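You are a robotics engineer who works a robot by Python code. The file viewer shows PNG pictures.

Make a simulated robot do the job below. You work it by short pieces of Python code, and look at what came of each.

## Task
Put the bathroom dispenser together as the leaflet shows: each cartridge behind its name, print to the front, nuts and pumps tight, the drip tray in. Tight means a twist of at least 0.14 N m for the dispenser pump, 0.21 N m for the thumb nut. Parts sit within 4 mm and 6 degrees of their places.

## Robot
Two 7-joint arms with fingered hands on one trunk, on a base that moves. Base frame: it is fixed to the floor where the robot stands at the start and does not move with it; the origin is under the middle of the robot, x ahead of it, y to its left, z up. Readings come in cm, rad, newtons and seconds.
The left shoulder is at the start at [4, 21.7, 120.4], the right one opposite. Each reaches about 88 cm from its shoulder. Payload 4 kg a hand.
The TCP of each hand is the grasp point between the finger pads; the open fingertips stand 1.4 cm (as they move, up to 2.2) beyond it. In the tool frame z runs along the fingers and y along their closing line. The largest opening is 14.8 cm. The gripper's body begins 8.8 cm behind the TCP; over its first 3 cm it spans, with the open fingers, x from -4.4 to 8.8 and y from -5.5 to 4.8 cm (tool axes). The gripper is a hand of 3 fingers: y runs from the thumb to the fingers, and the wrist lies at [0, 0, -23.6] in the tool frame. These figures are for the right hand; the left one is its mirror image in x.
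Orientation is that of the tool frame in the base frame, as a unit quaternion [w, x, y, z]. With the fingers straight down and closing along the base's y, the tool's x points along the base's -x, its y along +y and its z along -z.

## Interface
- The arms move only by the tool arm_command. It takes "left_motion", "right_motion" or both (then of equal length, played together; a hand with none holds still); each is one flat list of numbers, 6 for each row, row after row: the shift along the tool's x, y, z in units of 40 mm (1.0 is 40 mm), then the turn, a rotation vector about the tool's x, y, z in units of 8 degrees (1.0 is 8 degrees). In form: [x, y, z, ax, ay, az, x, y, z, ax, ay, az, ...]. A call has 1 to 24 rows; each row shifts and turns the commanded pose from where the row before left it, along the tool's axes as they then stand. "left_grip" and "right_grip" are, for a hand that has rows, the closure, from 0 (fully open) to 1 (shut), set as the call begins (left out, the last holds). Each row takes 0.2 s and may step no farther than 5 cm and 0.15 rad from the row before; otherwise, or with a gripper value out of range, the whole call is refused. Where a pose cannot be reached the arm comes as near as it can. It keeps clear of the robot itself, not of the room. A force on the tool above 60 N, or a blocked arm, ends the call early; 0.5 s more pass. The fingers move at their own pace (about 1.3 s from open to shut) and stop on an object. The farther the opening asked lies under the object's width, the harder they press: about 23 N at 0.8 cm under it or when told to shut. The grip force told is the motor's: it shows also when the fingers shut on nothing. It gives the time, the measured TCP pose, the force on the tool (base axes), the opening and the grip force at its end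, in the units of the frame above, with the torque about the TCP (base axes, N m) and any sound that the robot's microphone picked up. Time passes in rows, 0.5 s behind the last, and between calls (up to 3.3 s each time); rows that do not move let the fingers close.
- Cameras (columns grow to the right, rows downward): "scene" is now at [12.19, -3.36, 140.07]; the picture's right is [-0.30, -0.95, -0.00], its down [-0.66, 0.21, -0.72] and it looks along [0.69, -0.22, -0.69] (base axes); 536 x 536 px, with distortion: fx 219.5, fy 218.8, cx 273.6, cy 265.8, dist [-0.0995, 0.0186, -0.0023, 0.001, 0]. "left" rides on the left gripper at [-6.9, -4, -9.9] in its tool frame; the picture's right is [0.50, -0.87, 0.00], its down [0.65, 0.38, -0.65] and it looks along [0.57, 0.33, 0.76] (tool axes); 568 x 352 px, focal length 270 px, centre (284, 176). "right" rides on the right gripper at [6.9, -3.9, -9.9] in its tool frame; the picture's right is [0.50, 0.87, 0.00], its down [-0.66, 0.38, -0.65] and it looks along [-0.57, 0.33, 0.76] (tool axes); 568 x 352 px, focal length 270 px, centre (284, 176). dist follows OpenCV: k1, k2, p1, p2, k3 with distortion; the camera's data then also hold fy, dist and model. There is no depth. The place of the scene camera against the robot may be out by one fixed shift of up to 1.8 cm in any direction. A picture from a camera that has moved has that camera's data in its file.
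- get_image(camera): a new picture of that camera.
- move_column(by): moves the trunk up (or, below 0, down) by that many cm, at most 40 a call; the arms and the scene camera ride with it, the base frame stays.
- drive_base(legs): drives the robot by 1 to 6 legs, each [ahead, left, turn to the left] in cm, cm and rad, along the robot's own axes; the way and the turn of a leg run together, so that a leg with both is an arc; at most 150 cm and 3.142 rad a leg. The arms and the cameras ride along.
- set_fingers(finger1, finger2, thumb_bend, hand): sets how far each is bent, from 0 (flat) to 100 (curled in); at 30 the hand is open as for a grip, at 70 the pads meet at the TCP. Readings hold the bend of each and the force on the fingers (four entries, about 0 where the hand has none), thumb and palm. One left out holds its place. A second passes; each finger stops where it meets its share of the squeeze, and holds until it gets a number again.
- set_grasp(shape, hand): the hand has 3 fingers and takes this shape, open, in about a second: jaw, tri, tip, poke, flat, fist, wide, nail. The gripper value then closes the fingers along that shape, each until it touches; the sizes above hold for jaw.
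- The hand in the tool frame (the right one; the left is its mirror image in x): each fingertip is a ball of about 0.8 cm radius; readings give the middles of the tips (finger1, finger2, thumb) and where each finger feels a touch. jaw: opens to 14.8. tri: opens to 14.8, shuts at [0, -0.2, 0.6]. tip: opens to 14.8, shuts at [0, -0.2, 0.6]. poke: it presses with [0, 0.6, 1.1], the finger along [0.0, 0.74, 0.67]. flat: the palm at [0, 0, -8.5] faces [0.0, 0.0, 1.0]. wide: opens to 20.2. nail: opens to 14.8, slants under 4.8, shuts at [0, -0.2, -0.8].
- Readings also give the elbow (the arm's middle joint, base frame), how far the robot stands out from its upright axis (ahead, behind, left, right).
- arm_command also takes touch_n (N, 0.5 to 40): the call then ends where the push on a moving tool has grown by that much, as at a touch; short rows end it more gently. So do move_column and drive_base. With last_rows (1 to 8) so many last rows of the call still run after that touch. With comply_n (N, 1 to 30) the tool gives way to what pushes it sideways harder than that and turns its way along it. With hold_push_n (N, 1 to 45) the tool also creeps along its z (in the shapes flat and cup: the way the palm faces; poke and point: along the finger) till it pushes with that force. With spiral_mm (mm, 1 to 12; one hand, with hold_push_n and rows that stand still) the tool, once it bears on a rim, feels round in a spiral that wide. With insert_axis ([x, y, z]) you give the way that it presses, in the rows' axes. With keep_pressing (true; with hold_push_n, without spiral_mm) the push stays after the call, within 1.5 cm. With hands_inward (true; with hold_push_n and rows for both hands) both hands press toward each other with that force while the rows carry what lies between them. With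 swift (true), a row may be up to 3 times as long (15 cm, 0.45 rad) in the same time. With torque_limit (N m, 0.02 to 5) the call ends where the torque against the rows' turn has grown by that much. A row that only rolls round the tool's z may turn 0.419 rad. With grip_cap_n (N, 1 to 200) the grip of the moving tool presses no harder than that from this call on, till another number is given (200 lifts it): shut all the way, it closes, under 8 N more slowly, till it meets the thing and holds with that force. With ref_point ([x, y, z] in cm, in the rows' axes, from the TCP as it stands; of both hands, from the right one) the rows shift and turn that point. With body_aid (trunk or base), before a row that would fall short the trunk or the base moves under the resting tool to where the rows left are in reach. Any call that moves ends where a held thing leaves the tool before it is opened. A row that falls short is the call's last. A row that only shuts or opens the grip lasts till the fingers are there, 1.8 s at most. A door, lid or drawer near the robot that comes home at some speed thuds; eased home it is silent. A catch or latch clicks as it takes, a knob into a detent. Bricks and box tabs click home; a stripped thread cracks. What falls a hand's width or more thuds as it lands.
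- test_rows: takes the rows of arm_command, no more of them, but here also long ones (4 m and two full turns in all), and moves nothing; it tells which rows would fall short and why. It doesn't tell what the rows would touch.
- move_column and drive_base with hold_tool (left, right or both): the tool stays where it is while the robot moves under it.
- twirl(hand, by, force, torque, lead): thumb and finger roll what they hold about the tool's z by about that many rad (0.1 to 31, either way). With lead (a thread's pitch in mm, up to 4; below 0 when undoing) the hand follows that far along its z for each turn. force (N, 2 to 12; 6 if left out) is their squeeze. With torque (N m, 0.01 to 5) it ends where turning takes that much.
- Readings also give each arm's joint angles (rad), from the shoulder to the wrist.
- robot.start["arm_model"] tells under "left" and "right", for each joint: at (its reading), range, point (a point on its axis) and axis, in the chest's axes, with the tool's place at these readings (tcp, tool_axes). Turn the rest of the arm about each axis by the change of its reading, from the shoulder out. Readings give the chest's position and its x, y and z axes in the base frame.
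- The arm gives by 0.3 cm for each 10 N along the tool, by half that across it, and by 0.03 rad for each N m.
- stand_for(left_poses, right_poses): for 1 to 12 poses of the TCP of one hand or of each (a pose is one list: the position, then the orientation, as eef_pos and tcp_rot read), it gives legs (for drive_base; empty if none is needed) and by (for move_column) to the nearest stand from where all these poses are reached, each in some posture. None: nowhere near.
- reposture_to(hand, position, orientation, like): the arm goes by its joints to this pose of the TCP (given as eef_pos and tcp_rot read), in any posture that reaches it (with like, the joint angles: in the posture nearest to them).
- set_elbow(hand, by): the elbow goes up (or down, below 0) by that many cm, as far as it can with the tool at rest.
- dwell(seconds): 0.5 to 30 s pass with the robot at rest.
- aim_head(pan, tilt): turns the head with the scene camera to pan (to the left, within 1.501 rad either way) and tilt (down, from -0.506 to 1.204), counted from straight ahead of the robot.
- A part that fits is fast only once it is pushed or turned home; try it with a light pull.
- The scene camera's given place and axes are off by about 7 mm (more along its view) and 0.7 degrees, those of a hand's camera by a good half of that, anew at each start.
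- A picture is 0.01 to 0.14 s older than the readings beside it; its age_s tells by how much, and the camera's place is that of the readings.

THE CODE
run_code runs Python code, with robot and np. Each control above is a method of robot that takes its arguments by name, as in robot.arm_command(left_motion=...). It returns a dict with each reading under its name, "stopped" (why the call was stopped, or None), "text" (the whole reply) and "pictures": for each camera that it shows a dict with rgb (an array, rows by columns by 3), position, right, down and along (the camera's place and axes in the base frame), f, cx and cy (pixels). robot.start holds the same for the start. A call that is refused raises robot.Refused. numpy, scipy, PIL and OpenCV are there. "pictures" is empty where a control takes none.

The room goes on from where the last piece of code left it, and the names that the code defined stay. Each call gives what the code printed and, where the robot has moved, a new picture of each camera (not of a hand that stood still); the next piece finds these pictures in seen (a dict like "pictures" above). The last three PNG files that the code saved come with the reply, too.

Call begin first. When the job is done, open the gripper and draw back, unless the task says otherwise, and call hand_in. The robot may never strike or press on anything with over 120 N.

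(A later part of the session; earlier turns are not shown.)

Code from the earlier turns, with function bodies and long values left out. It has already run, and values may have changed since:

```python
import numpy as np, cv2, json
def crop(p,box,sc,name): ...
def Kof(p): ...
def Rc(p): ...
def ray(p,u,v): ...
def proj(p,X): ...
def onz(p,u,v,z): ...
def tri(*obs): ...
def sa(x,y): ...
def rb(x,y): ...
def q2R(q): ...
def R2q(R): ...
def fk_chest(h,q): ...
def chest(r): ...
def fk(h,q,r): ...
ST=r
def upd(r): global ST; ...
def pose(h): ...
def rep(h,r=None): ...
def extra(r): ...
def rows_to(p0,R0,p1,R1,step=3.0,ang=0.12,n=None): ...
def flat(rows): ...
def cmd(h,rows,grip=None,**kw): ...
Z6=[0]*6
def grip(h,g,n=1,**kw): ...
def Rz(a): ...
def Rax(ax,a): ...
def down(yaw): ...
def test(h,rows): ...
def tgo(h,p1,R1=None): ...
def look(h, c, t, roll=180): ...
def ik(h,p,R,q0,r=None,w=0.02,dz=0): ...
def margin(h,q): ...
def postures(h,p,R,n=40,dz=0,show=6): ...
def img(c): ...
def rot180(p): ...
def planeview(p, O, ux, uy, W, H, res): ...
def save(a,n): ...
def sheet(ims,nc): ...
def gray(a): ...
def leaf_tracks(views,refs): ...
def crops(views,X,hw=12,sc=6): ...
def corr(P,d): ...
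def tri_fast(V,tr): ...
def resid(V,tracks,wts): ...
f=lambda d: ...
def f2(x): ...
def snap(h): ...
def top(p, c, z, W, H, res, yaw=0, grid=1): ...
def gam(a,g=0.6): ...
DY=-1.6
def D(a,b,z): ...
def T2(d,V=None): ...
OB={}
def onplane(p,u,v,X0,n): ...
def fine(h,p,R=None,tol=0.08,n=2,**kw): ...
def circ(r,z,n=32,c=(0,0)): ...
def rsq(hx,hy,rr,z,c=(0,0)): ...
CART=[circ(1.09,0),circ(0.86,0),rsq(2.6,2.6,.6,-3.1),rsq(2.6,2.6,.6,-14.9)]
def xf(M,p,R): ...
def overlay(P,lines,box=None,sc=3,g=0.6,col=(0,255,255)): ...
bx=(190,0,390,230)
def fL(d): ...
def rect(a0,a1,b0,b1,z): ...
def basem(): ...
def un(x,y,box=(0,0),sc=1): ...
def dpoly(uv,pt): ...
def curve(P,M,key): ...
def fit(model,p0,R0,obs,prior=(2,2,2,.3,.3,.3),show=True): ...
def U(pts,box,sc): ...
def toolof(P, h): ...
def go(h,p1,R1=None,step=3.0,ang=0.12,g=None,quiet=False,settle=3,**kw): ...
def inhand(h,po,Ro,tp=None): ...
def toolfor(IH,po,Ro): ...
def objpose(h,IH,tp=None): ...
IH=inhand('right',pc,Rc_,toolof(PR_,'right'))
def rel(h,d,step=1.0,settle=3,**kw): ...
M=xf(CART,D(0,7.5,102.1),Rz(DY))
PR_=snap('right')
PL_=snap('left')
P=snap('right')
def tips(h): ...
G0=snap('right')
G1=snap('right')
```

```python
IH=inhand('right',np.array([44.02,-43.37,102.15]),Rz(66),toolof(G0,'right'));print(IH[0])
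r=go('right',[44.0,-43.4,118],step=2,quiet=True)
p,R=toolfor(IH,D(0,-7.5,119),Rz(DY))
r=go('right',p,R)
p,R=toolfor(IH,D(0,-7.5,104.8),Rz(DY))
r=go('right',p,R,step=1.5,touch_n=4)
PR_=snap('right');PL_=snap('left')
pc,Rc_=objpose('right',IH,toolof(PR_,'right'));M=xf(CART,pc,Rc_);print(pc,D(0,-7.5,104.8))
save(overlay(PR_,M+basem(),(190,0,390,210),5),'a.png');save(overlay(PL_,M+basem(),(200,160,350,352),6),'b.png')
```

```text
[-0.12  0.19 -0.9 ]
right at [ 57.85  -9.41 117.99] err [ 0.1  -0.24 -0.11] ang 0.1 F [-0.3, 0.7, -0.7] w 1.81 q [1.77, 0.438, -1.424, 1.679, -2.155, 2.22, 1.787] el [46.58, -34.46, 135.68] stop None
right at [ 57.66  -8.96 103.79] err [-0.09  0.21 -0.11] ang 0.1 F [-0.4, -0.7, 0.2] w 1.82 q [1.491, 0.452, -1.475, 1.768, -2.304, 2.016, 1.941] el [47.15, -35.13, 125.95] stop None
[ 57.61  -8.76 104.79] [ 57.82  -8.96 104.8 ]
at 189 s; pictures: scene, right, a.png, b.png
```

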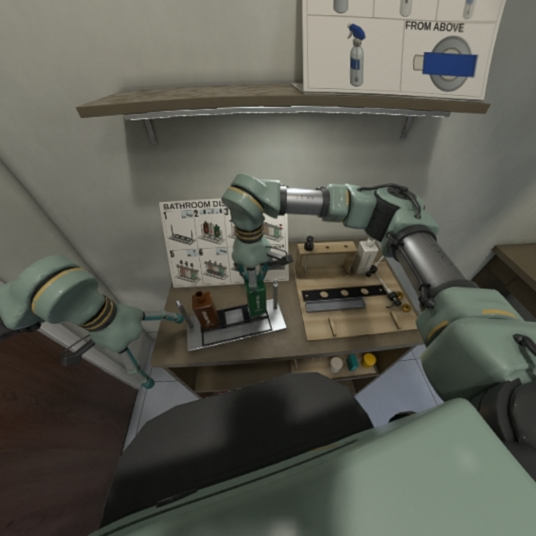

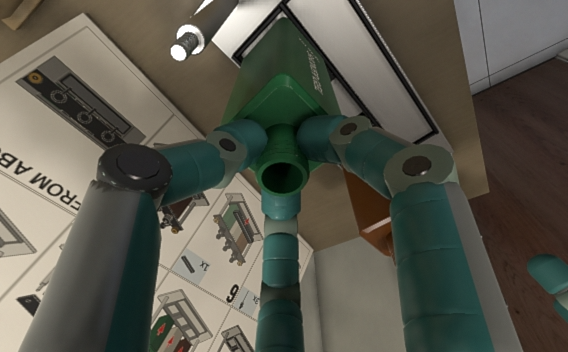

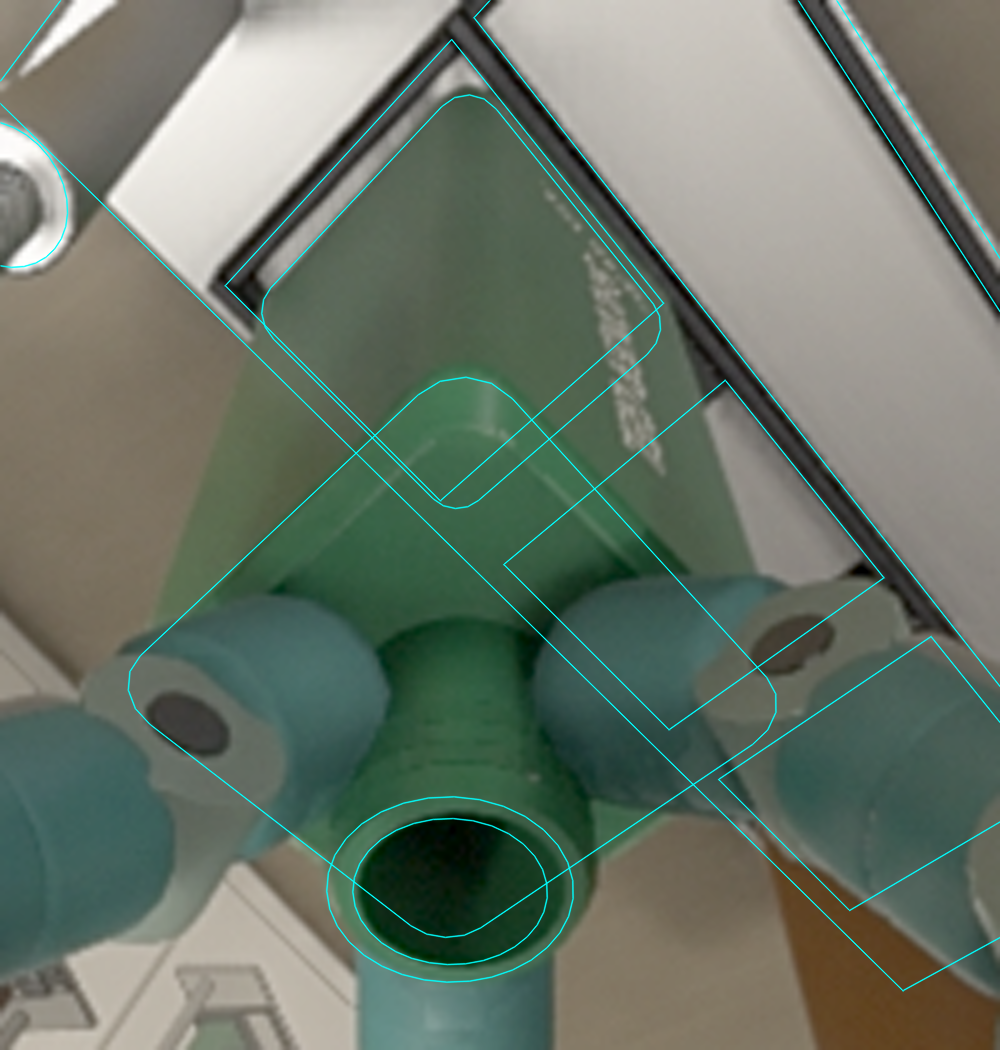

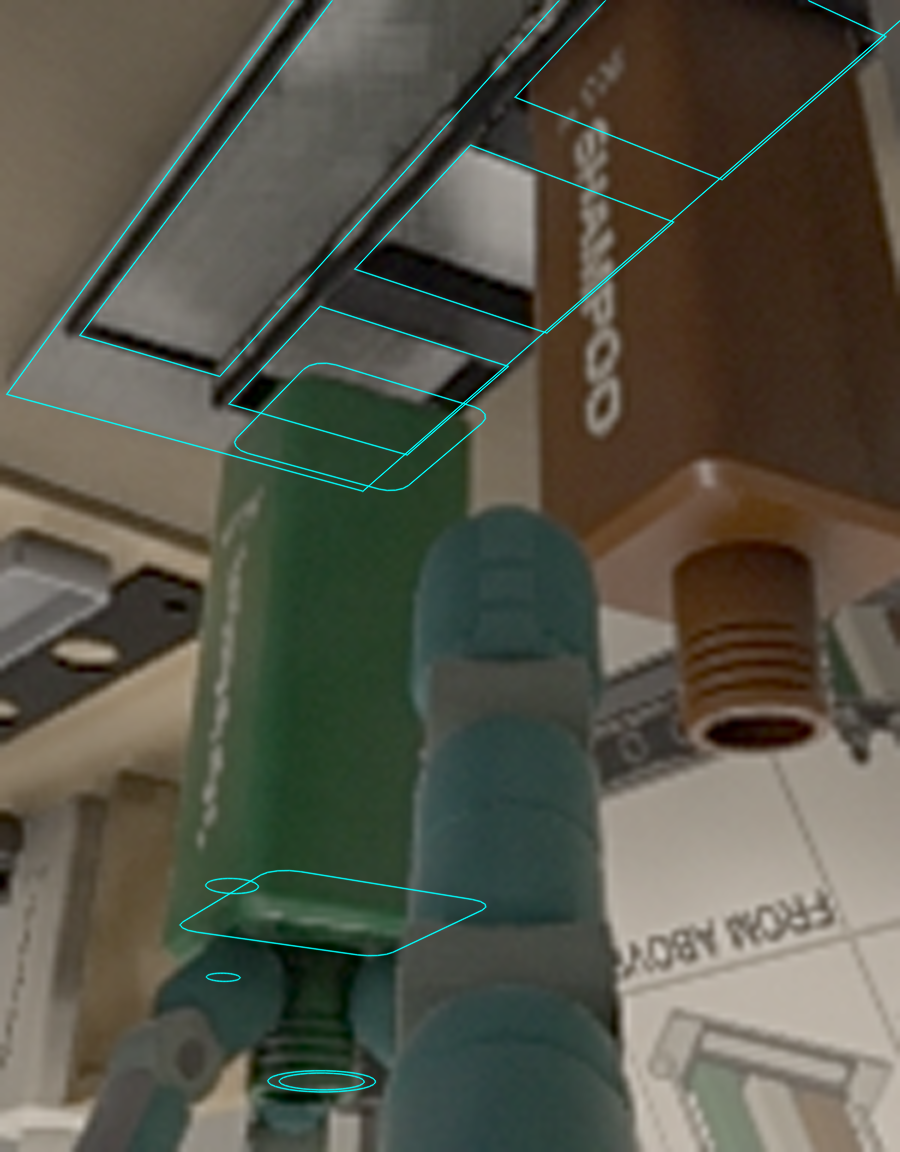

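```python
bR=(190,0);bL=(200,160)
obs=[(PR_,(2,3),U([(468,88),(400,152),(330,230),(260,310),(225,430),(170,590),(540,155),(600,232),(668,312),(700,410),(750,560)],bR,5)),
(PR_,0,U([(330,870),(595,875),(460,978)],bR,5)),(PR_,1,U([(360,890),(567,885),(462,812),(462,963)],bR,5)),
(PL_,(2,3),U([(305,373),(370,385),(430,402),(470,430),(470,490),(225,455),(210,580),(185,780),(168,940)],bL,6))]
pc,Rc_=fit(CART,pc,Rc_,obs)
print('bottom',pc+Rc_@[0,0,-14.9],D(0,-7.5,0))
IH=inhand('right',pc,Rc_,toolof(PR_,'right'))
p,R=toolfor(IH,D(0,-7.5,104.0),Rz(DY))
r=go('right',p,R,step=0.5)
PR_=snap('right');PL_=snap('left')
pc,Rc_=objpose('right',IH,toolof(PR_,'right'));M=xf(CART,pc,Rc_);print(pc+Rc_@[0,0,-14.9],D(0,-7.5,104))
save(np.hstack([overlay(PR_,M+basem(),(220,0,340,100),6),overlay(PL_,M+basem(),(220,180,300,280),6)]),'a.png')
```

```text
fit [ 57.32  -8.87 105.06] euler zyx [-0.32 -0.45  0.38] rms 0.67 max 1.6
bottom [57.44 -8.78 90.16] [57.82 -8.96  0.  ]
right at [ 58.01  -9.22 102.79] err [-0.02 -0.15 -0.04] ang 0.5 F [0.0, -1.0, -0.6] w 1.82 q [1.478, 0.442, -1.491, 1.731, -2.309, 2.014, 1.941] el [47.1, -34.55, 125.41] stop None
[57.79 -9.16 89.05] [ 57.82  -8.96 104.  ]
at 191 s; pictures: scene, right, a.png
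```

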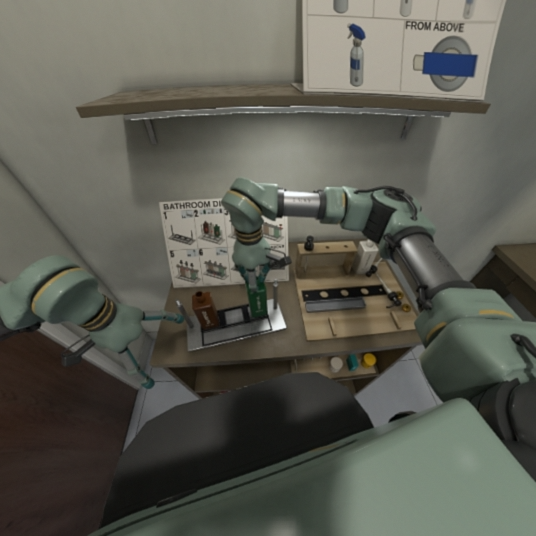

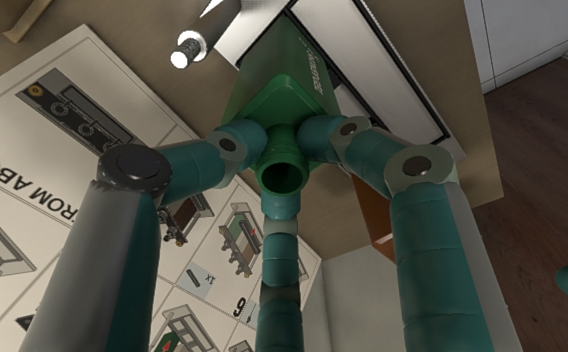

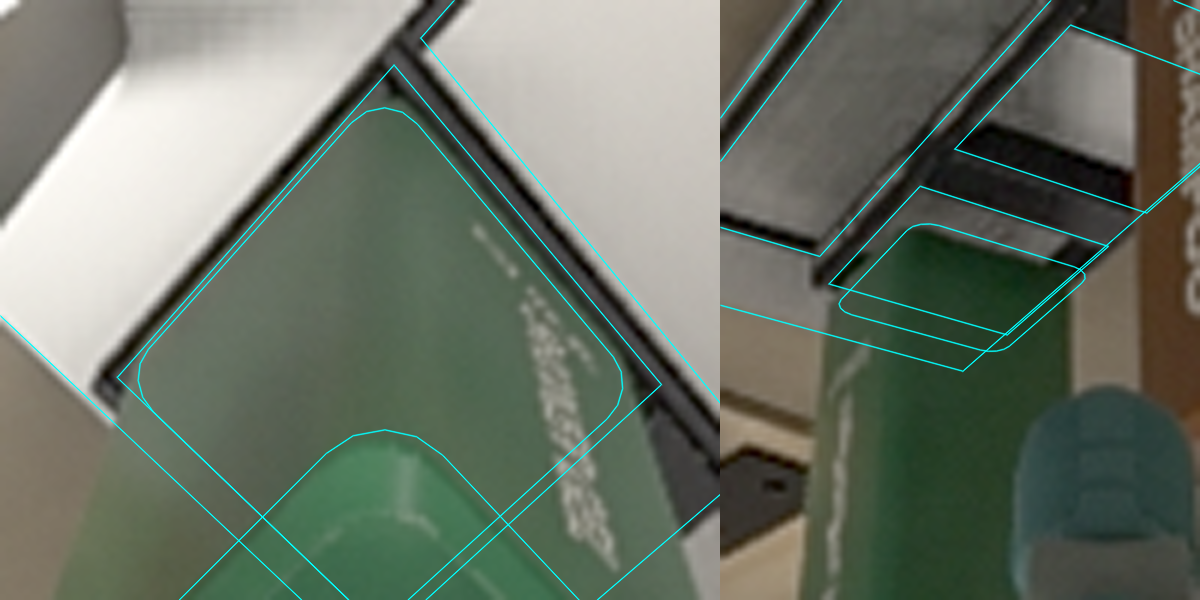

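```python
r=rel('right',[0.1,0.17,0])
r=rel('right',[0,0,-2.6],step=0.2,touch_n=4,settle=0)
PR_=snap('right');PL_=snap('left')
pc,Rc_=objpose('right',IH,toolof(PR_,'right'));M=xf(CART,pc,Rc_);print(pc,pc+Rc_@[0,0,-14.9],D(0,-7.5,104))
save(np.hstack([overlay(PR_,M+basem(),(220,0,340,100),6),overlay(PL_,M+basem(),(220,180,300,280),6)]),'a.png')
```

```text
right at [ 58.07  -8.91 102.75] moved [ 0.06  0.31 -0.04] F [-1.3, 0.2, -0.1] T [0.0, -0.01, 0.0] stop None
right at [ 58.15  -8.88 102.19] moved [ 0.08  0.03 -0.56] F [-0.5, -0.1, 0.2] T [0.05, -0.02, -0.02] stop stopped in row 6 (right hand): the force on the tool changed by as much as was asked; the commanded pose now lies on the row's line, as far along as the tool got
[ 57.91  -8.76 103.29] [57.81 -8.88 88.39] [ 57.82  -8.96 104.  ]
at 194 s; pictures: scene, right, a.png
```

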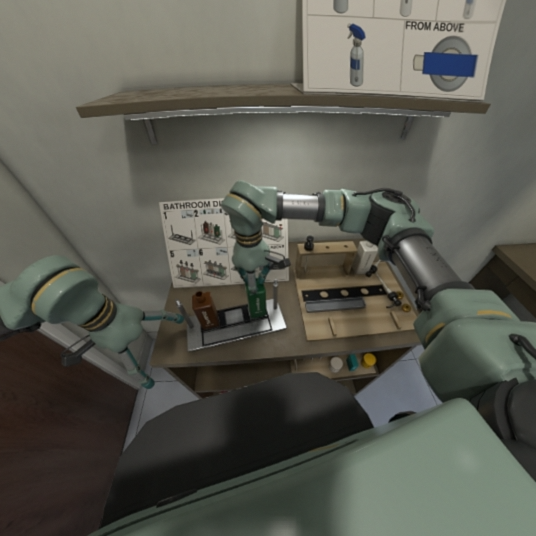

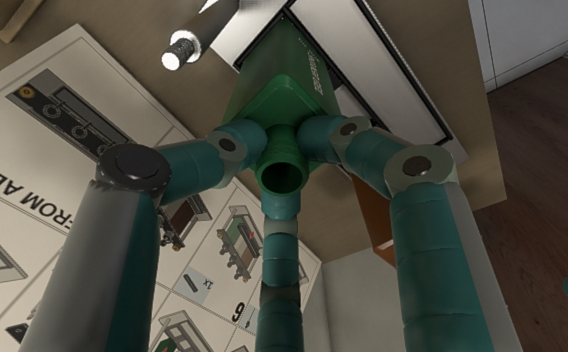

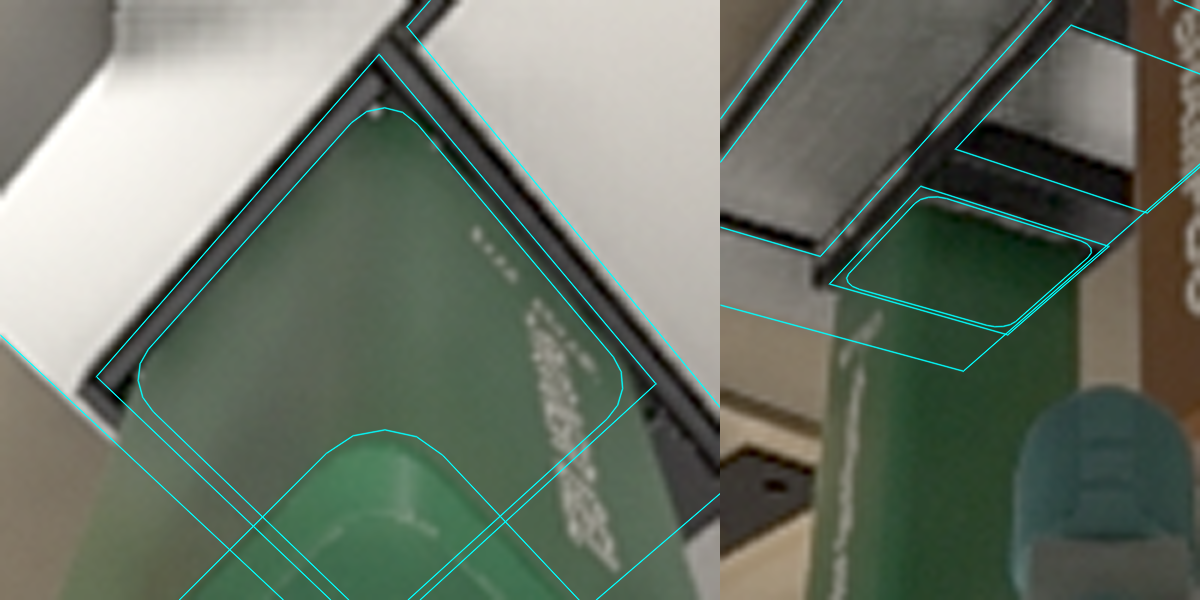

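```python
r=rel('right',[0,0,0.25],settle=1)
r=rel('right',[-0.03,-0.13,0])
r=rel('right',[0,0,-2.0],step=0.15,touch_n=4,settle=0)
PR_=snap('right');PL_=snap('left')
pc,Rc_=objpose('right',IH,toolof(PR_,'right'));M=xf(CART,pc,Rc_);print(pc,pc+Rc_@[0,0,-14.9],D(0,-7.5,104))
save(np.hstack([overlay(PR_,M+basem(),(220,0,340,100),6),overlay(PL_,M+basem(),(220,180,300,280),6)]),'a.png')
```

```text
right at [ 58.06  -9.05 102.46] moved [-0.09 -0.17  0.27] F [0.0, 0.5, -0.8] T [0.0, 0.01, 0.02] stop None
right at [ 58.05  -9.17 102.53] moved [-0.01 -0.12  0.07] F [-0.7, -0.4, 0.4] T [0.0, -0.01, -0.03] stop None
right at [ 58.14  -9.11 101.02] moved [ 0.09  0.06 -1.51] F [0.4, -0.1, 3.3] T [0.0, -0.04, -0.01] stop stopped in row 13 (right hand): the force on the tool changed by as much as was asked; the commanded pose now lies on the row's line, as far along as the tool got
[ 57.92  -8.9  102.37] [57.8  -9.03 87.47] [ 57.82  -8.96 104.  ]
at 200 s; pictures: scene, right, a.png
```

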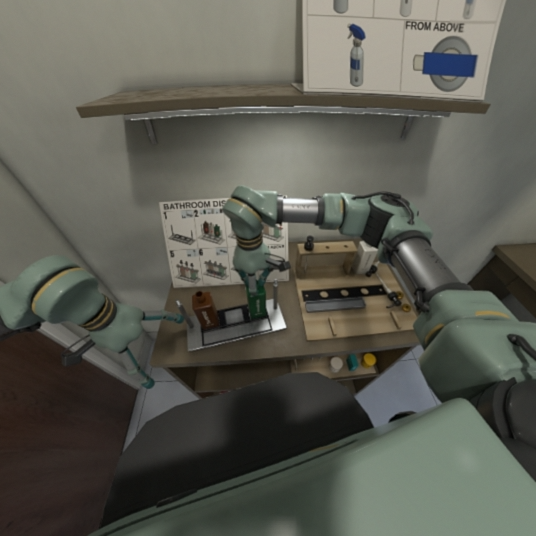

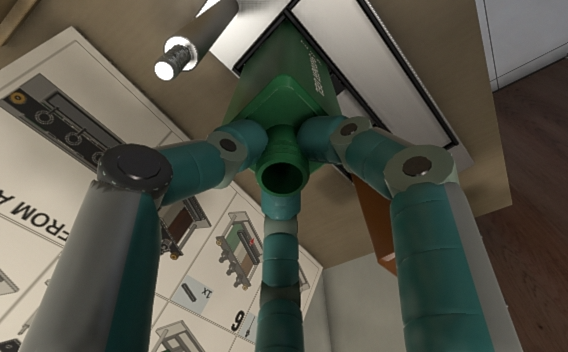

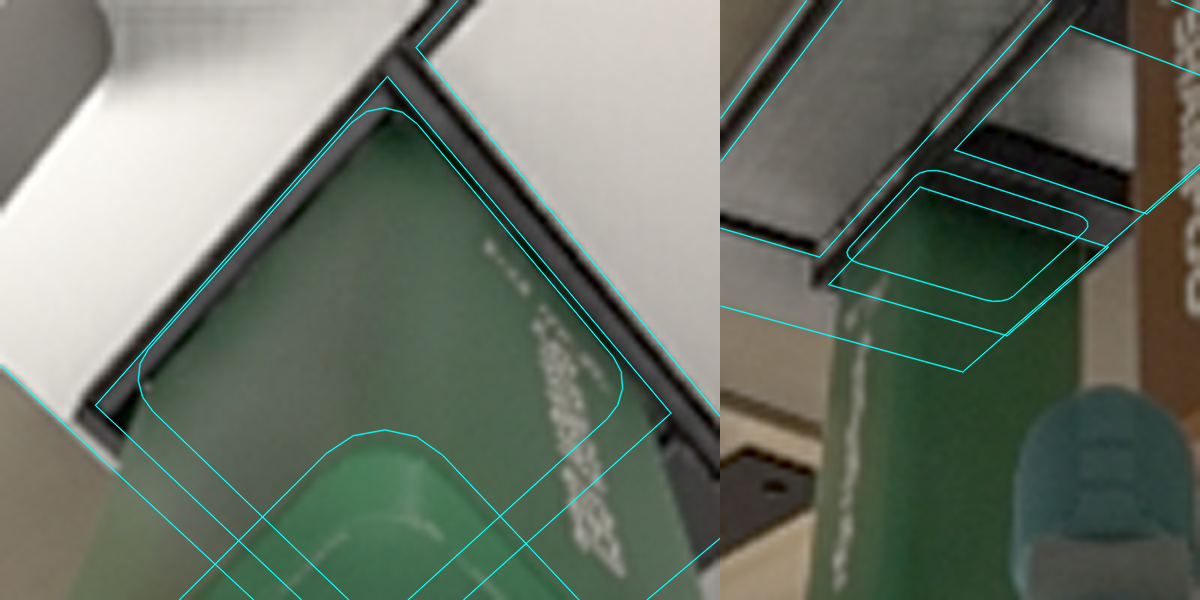

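```python
r=grip('right',0.68)
r=rel('right',[0,0,7],step=1.5)
PR_=snap('right');M=xf(CART,D(0,-7.5,102.2),Rz(DY));save(overlay(PR_,M+basem(),(190,0,390,200),4),'a.png')
r=go('right',[54,-40,109],down(5),quiet=True)
r=go('right',[57,-49,106.5],down(5),quiet=True)
r=go('right',[64.78,-51.1,106.5],down(5),step=1.5,g=0.66,touch_n=8)
P=snap('right');save(np.hstack([gam(top(P,OB['white'],102.15,10,10,50),.9),gam(top(P,OB['white'],99.1,10,10,50,-12),.9)]),'b.png')
```

```text
right at [ 57.98  -9.03 108.1 ] moved [-0.07  0.12  7.  ] F [0.1, -0.2, 0.2] T [0.02, -0.01, -0.01] stop None
right at [ 64.76 -51.46 106.53] err [-0.02 -0.36  0.03] ang 0.4 F [-1.3, -0.8, 0.5] w 5.06 q [1.62, 0.958, -1.585, 1.023, -2.199, 1.955, 0.915] el [36.23, -50.05, 129.31] stop None
at 212 s; pictures: scene, right, a.png, b.png
```

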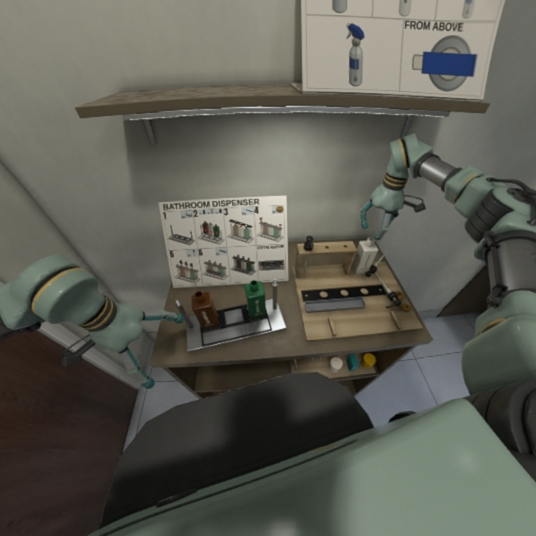

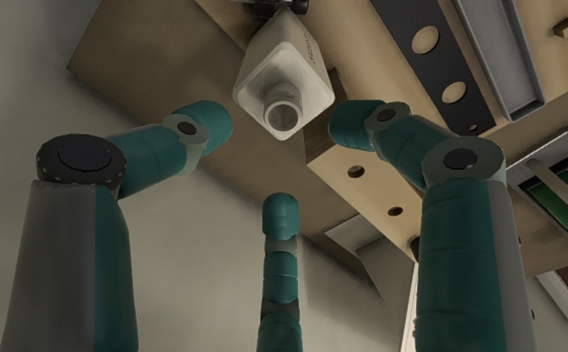

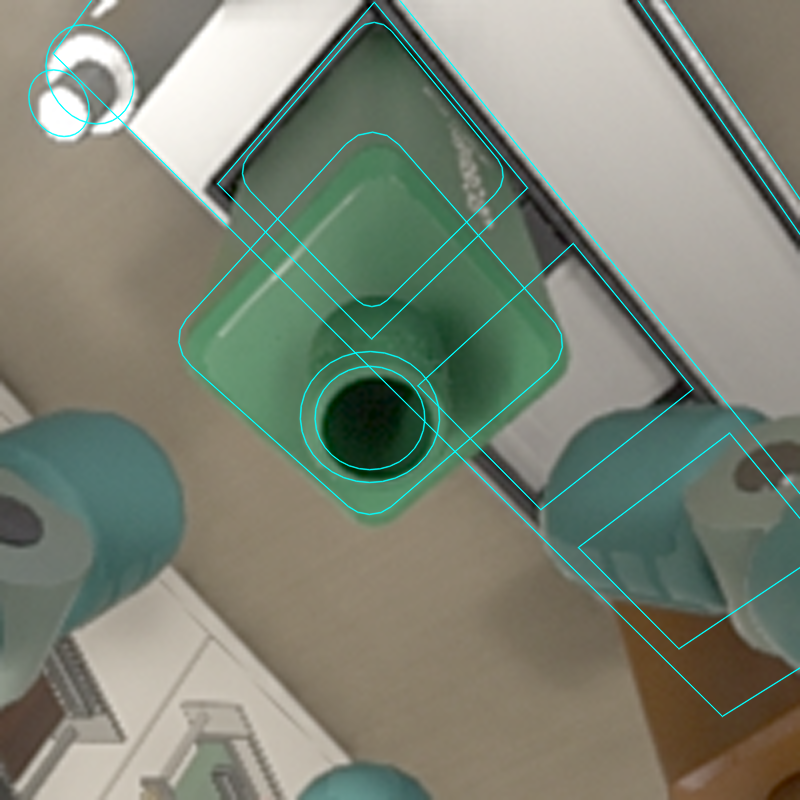

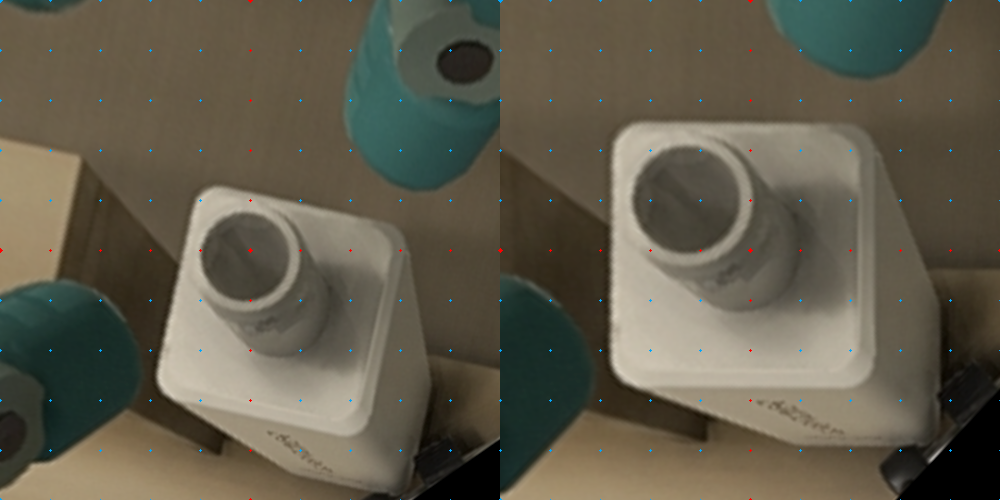

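```python
W0=np.array([64.7,-51.06,102.15])
r=go('right',[64.7,-51.1,101.25],down(5),step=1.5,touch_n=8)
if np.linalg.norm(pose('right')[0][:2]-W0[:2])>0.15: r=go('right',[64.7,-51.1,101.25],down(5))
grip('right',0.78);tips('right')
grip('right',1.0,grip_cap_n=5);tips('right')
grip('right',1.0,n=4,grip_cap_n=14);tips('right')
G0=snap('right')
r=rel('right',[0.1,0.05,0.4],step=0.2,settle=0)
r=rel('right',[0.4,0.2,0.4],step=0.2,settle=0)
r=rel('right',[0,0,6],step=0.8,touch_n=6);tips('right')
G1=snap('right')
IH=inhand('right',W0,Rz(-12.3),toolof(G0,'right'));print(IH[0])
save(np.hstack([overlay(G0,xf(CART,W0,Rz(-12.3)),bx,g=.8),overlay(G1,xf(CART,*objpose('right',IH,toolof(G1,'right'))),bx,g=.8)]),'a.png')
SC=snap('scene');save(overlay(SC,[],(310,130,460,330),5),'b.png')
```

```text
right at [ 64.82 -50.84 101.17] err [ 0.12  0.26 -0.08] ang 0.1 F [0.1, 0.0, -1.0] w 5.06 q [1.496, 0.953, -1.543, 1.026, -2.169, 1.833, 0.977] el [36.6, -49.85, 126.33] stop None
right at [ 64.85 -51.07 101.39] err [0.15 0.03 0.14] ang 0.0 F [-0.3, -0.2, -0.2] w 5.06 q [1.497, 0.956, -1.545, 1.026, -2.169, 1.834, 0.97] el [36.08, -49.72, 126.91] stop None
tips r [2.19 2.33 2.25] z [0.64 0.61 0.66] ff [0.1, 0.1, 0.1, 0.0, 0.1, 0.0] w 2.99 F [-0.5, 0.9, -0.4]
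tips r [1.63 1.81 1.8 ] z [0.64 0.67 0.63] ff [4.4, 4.5, 0.0, 0.0, 4.8, 0.0] w 1.98 F [0.4, 0.6, 0.0]
tips r [1.63 1.63 1.71] z [0.64 0.45 0.57] ff [8.9, 8.9, 0.0, 0.0, 10.3, 0.1] w 1.94 F [0.1, 0.0, -0.8]
right at [ 64.67 -51.14 101.62] moved [-0.17 -0.06  0.25] F [0.3, -0.1, -0.9] T [-0.01, -0.01, -0.03] stop None
right at [ 65.05 -50.94 102.1 ] moved [0.38 0.2  0.48] F [-0.1, -0.8, -0.4] T [0.01, -0.04, 0.0] stop None
right at [ 65.25 -50.86 108.02] moved [0.2  0.08 5.92] F [-0.2, -0.1, -1.2] T [0.01, 0.01, -0.02] stop None
tips r [1.65 1.64 1.81] z [0.54 0.44 0.55] ff [7.6, 8.6, 0.0, 0.1, 11.5, 0.0] w 1.95 F [-0.2, -0.1, -1.2]
[ 0.02  0.12 -0.81]
at 225 s; pictures: scene, right, a.png, b.png
```

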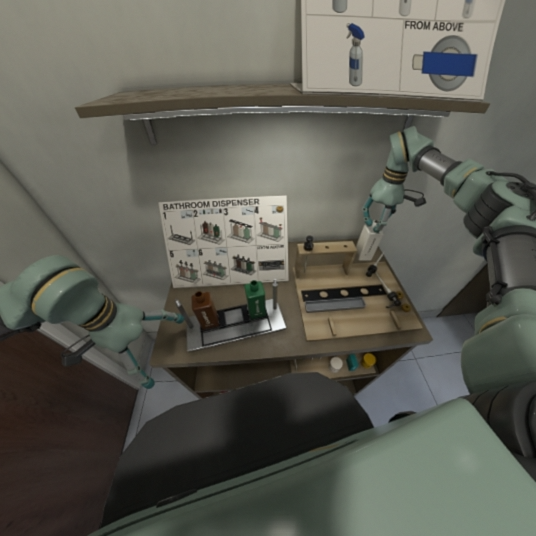

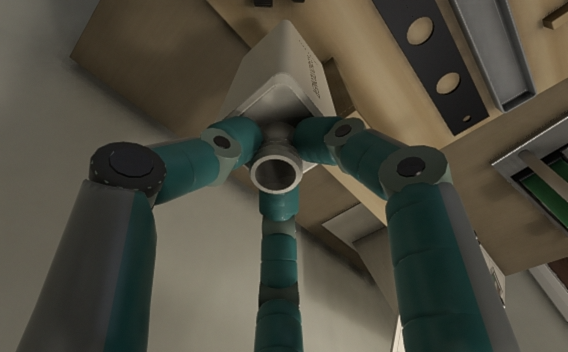

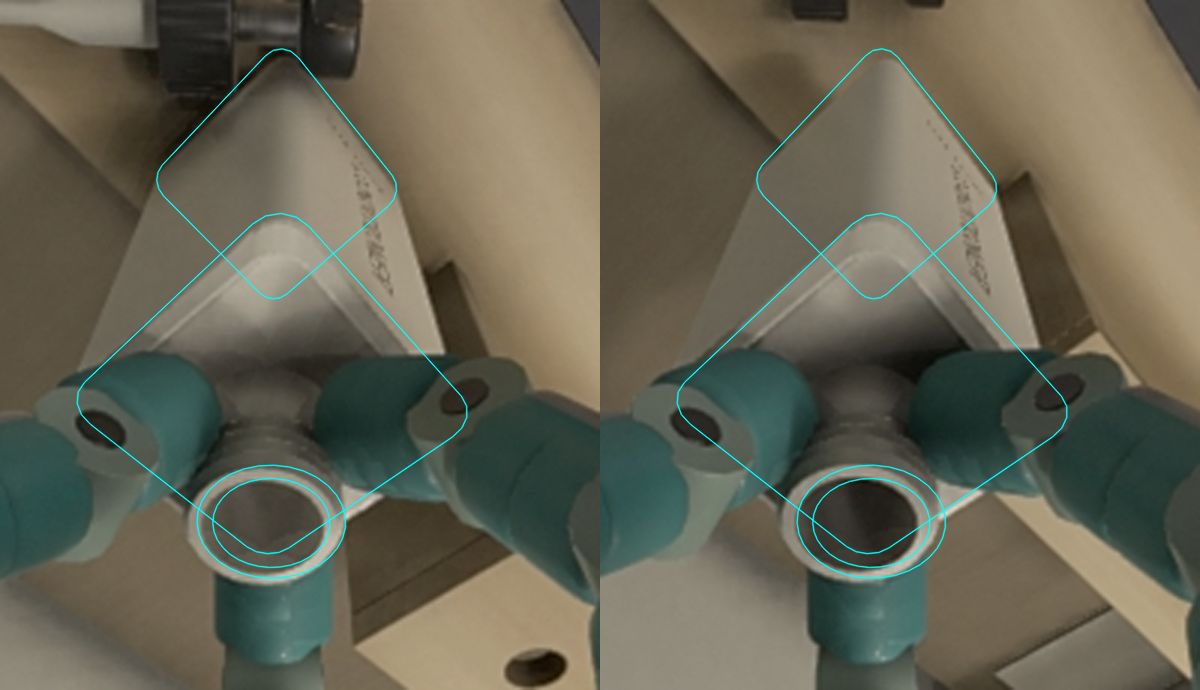

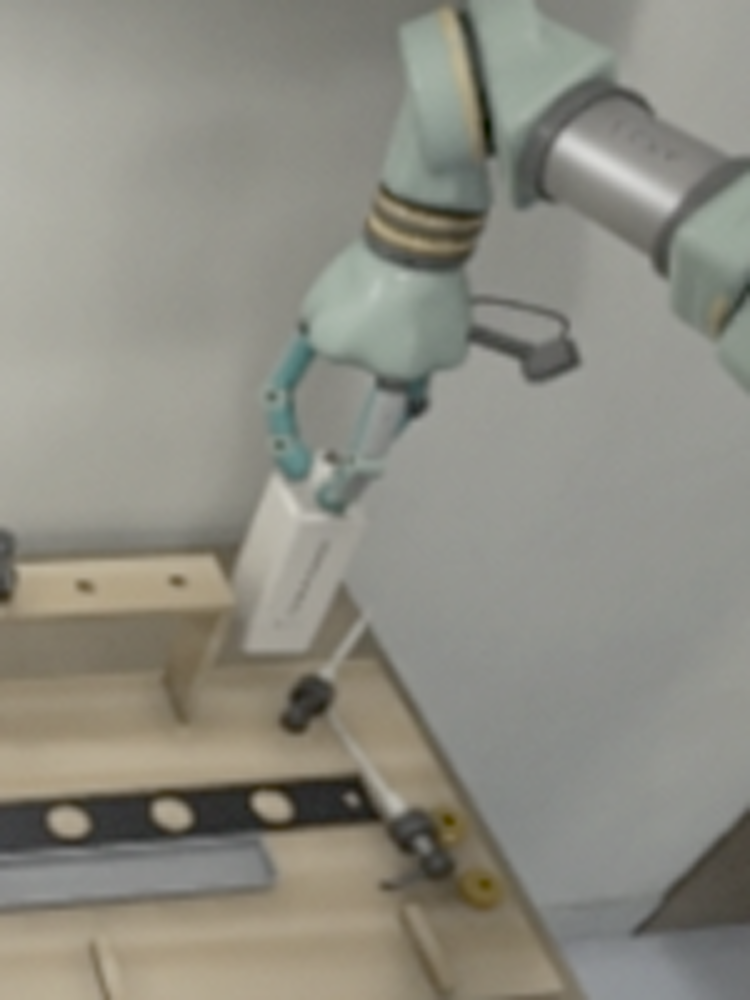

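```python
r=rel('right',[-13.7,3.0,0],step=1.5,touch_n=6)
r=rel('right',[0,0,10.5],step=2)
pL2,RL2=look('left',np.array([37.5,17,111.]),[57,-4,84],180);print(pL2);tgo('left',pL2,RL2)
r=go('left',pL2,RL2)
p,R=toolfor(IH,D(0,0,119),Rz(DY))
r=go('right',p,R)
p,R=toolfor(IH,D(0,0,104.8),Rz(DY))
r=go('right',p,R,step=1.2,touch_n=4)
PR_=snap('right');PL_=snap('left')
pc,Rc_=objpose('right',IH,toolof(PR_,'right'));M=xf(CART,pc,Rc_);print(pc,D(0,0,104.8))
save(overlay(PR_,M+basem(),(190,0,390,210),5,g=.8),'a.png');save(overlay(PL_,M+basem(),(200,130,380,330),5),'b.png')
```

```text
right at [ 51.47 -47.89 108.17] moved [-13.78   2.97   0.15] F [0.5, 0.3, -0.6] T [-0.02, 0.0, 0.01] stop None
right at [ 51.42 -47.99 118.61] moved [-0.05 -0.1  10.44] F [0.6, -0.4, -0.8] T [0.01, 0.01, 0.04] stop None
[ 43.49  10.59 102.02]
every row is in reach
left fingertips at the last pose, as now bent (base frame): [[35.5, 8.8, 101.0], [49.1, 4.8, 102.3], [45.9, 18.5, 101.0]]
left at [ 43.47  10.91 102.19] err [-0.02  0.32  0.17] ang 0.3 F [0.7, 0.8, 0.4] w 14.78 q [1.258, 0.602, -1.304, 2.405, -2.538, 2.189, 2.248] el [43.5, 39.69, 119.45] stop None
right at [ 58.02  -1.43 118.08] err [-0.06  0.14 -0.11] ang 0.3 F [-0.2, 0.1, 0.1] w 1.96 q [1.726, 0.225, -1.361, 1.541, -2.26, 2.292, 1.812] el [48.49, -26.89, 134.67] stop None
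right at [ 58.06  -1.52 103.99] err [-0.02  0.05  0.  ] ang 0.3 F [0.1, 0.0, -0.8] w 1.96 q [1.454, 0.251, -1.424, 1.63, -2.395, 2.096, 1.948] el [48.83, -28.18, 124.64] stop None
[ 57.96  -1.41 104.77] [ 58.03  -1.46 104.8 ]
at 246 s; pictures: scene, right, left, a.png, b.png
```

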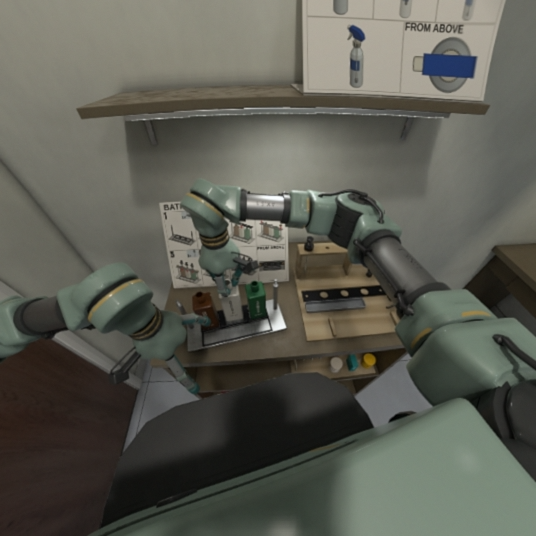

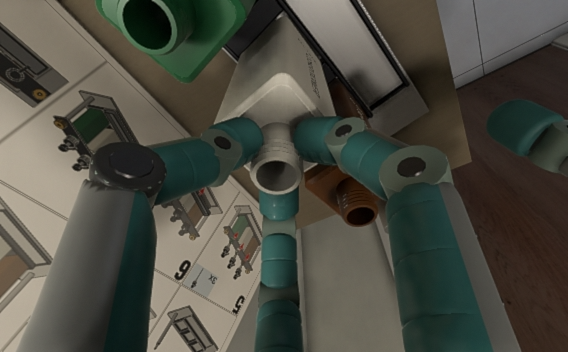

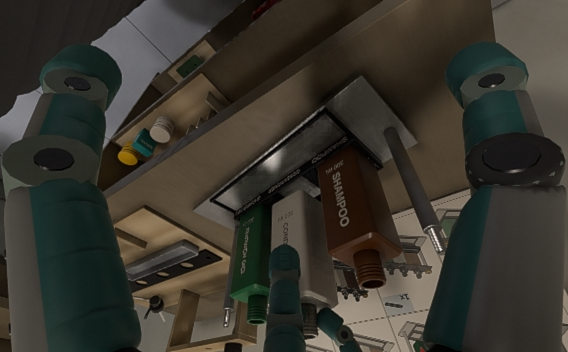

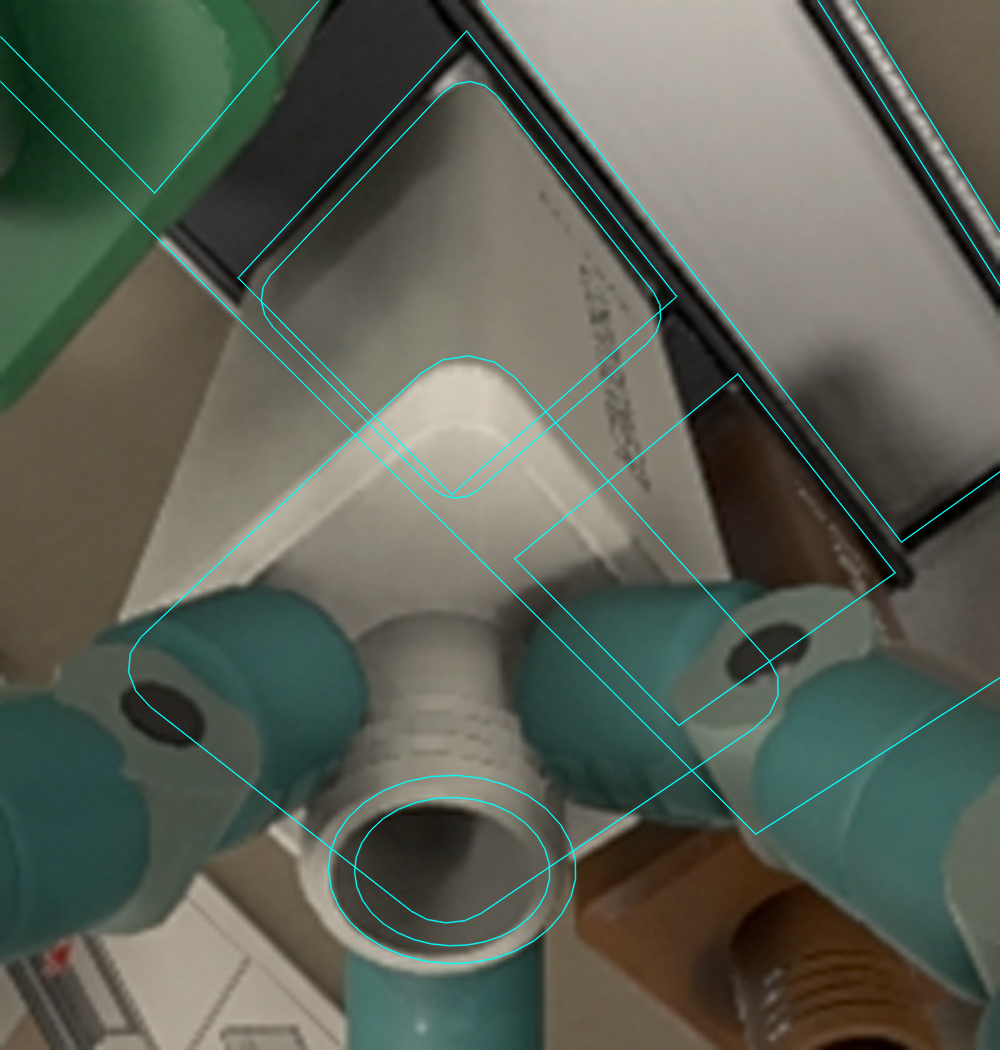

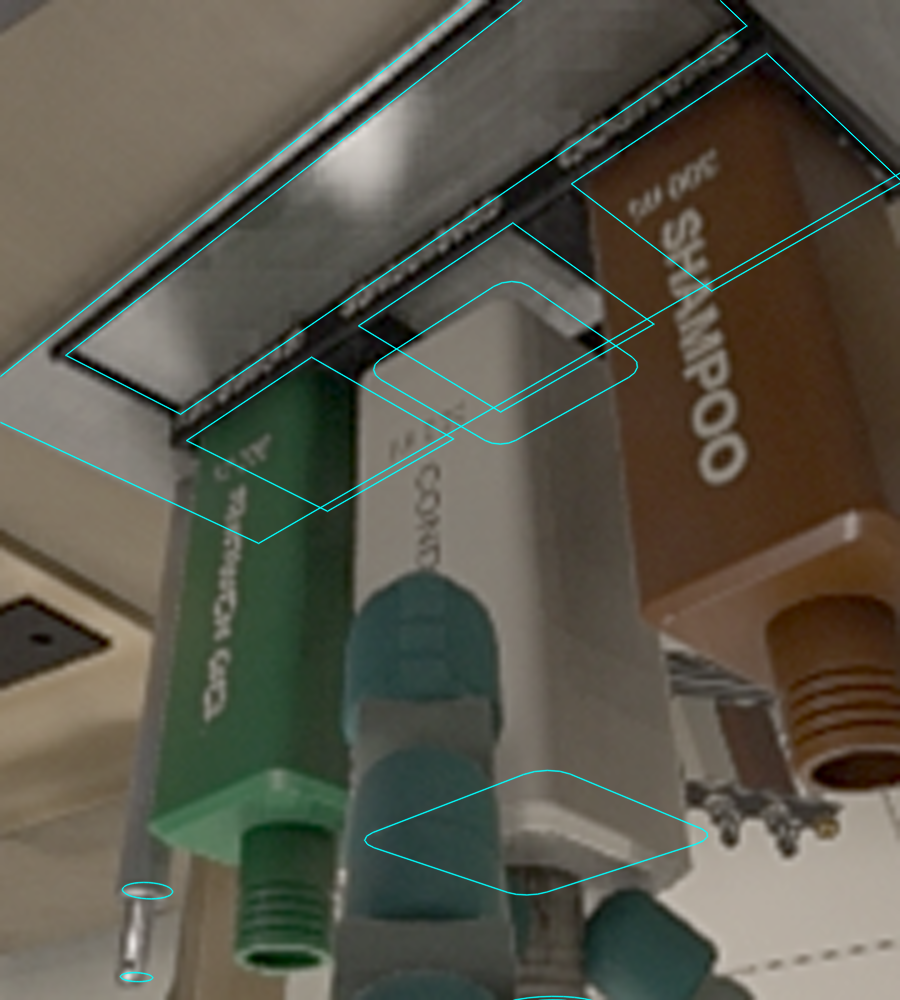

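```python
bR=(190,0);bL=(200,130)
obs=[(PR_,(2,3),U([(470,82),(540,148),(600,228),(655,310),(690,420),(727,560),(250,290),(200,415),(130,580)],bR,5)),
(PR_,0,U([(303,870),(560,875),(440,975)],bR,5)),(PR_,1,U([(333,875),(535,878),(440,805),(440,955)],bR,5)),
(PL_,(2,3),U([(500,296),(430,335),(362,378),(357,500),(550,315),(600,350),(660,640),(688,830)],bL,5))]
pc,Rc_=fit(CART,pc,Rc_,obs)
print('bottom',pc+Rc_@[0,0,-14.9],D(0,0,0))
IH=inhand('right',pc,Rc_,toolof(PR_,'right'))
p,R=toolfor(IH,D(0,0,104.0),Rz(DY))
r=go('right',p,R,step=0.5)
PR_=snap('right');PL_=snap('left')
pc,Rc_=objpose('right',IH,toolof(PR_,'right'));M=xf(CART,pc,Rc_);print(pc+Rc_@[0,0,-14.9],D(0,0,104))
save(np.hstack([overlay(PR_,M+basem(),(220,0,340,100),6),overlay(PL_,M+basem(),(255,140,335,240),6)]),'a.png')
```

```text
fit [ 57.91  -1.68 105.15] euler zyx [-5.25  0.24  0.3 ] rms 0.63 max 1.5
bottom [57.86 -1.59 90.25] [58.03 -1.46  0.  ]
right at [ 58.14  -1.4  102.62] err [ 0.01 -0.1  -0.18] ang 0.4 F [-0.2, -0.5, 0.4] w 1.96 q [1.438, 0.248, -1.442, 1.625, -2.396, 2.063, 1.895] el [48.72, -27.66, 123.84] stop None
[57.84 -1.6  89.08] [ 58.03  -1.46 104.  ]
at 247 s; pictures: scene, right, a.png
```

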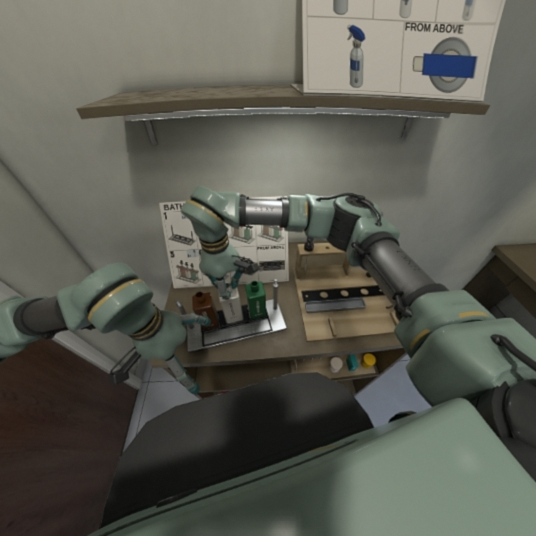

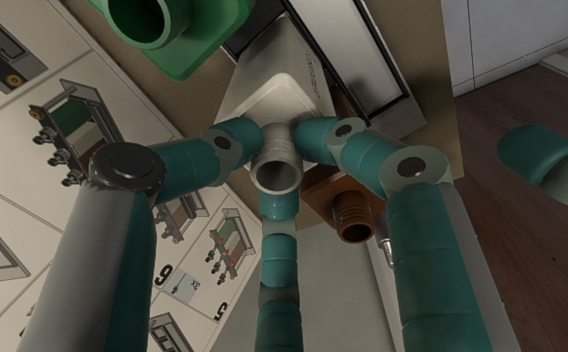

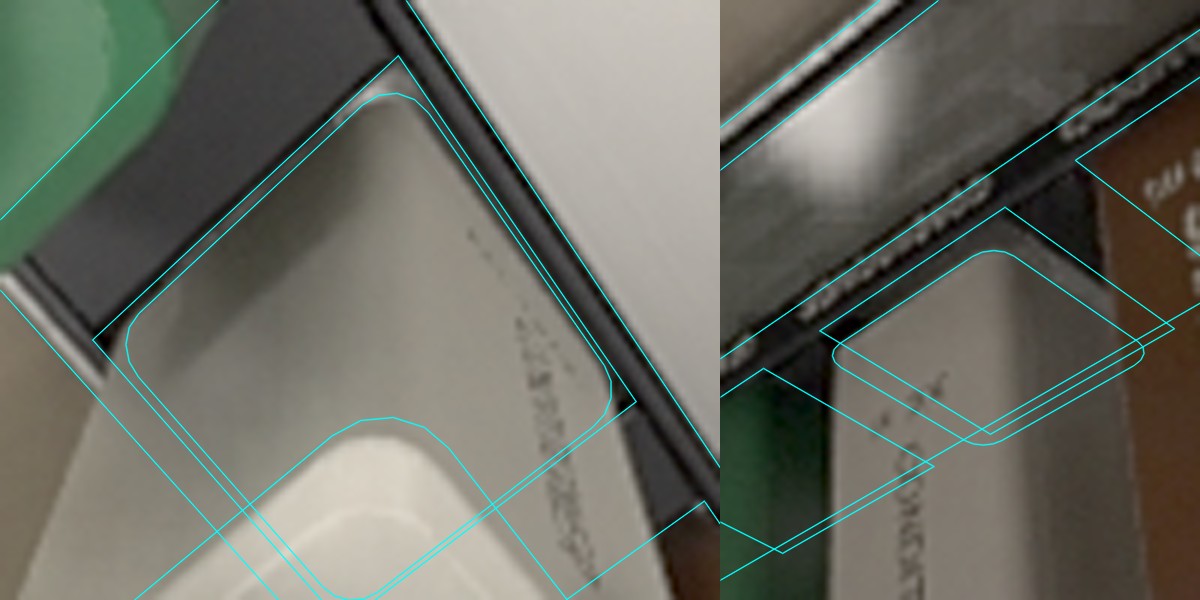

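```python
r=rel('right',[0.12,0.06,0])
r=rel('right',[0,0,-2.4],step=0.15,touch_n=4,settle=0)
PR_=snap('right');PL_=snap('left')
pc,Rc_=objpose('right',IH,toolof(PR_,'right'));M=xf(CART,pc,Rc_);print(pc,pc+Rc_@[0,0,-14.9],D(0,0,104))
save(np.hstack([overlay(PR_,M+basem(),(220,0,340,100),6),overlay(PL_,M+basem(),(255,140,335,240),6)]),'a.png')
```

```text
right at [ 58.2   -1.3  102.71] moved [0.06 0.1  0.09] F [0.3, 0.4, -1.3] T [0.02, -0.01, -0.02] stop None
right at [ 58.07  -1.37 101.31] moved [-0.13 -0.07 -1.4 ] F [0.0, 0.0, 1.6] T [-0.01, 0.01, 0.02] stop stopped in row 13 (right hand): the force on the tool changed by as much as was asked; the commanded pose now lies on the row's line, as far along as the tool got
[ 58.12  -1.47 102.5 ] [58.1 -1.4 87.6] [ 58.03  -1.46 104.  ]
at 251 s; pictures: scene, right, a.png
```

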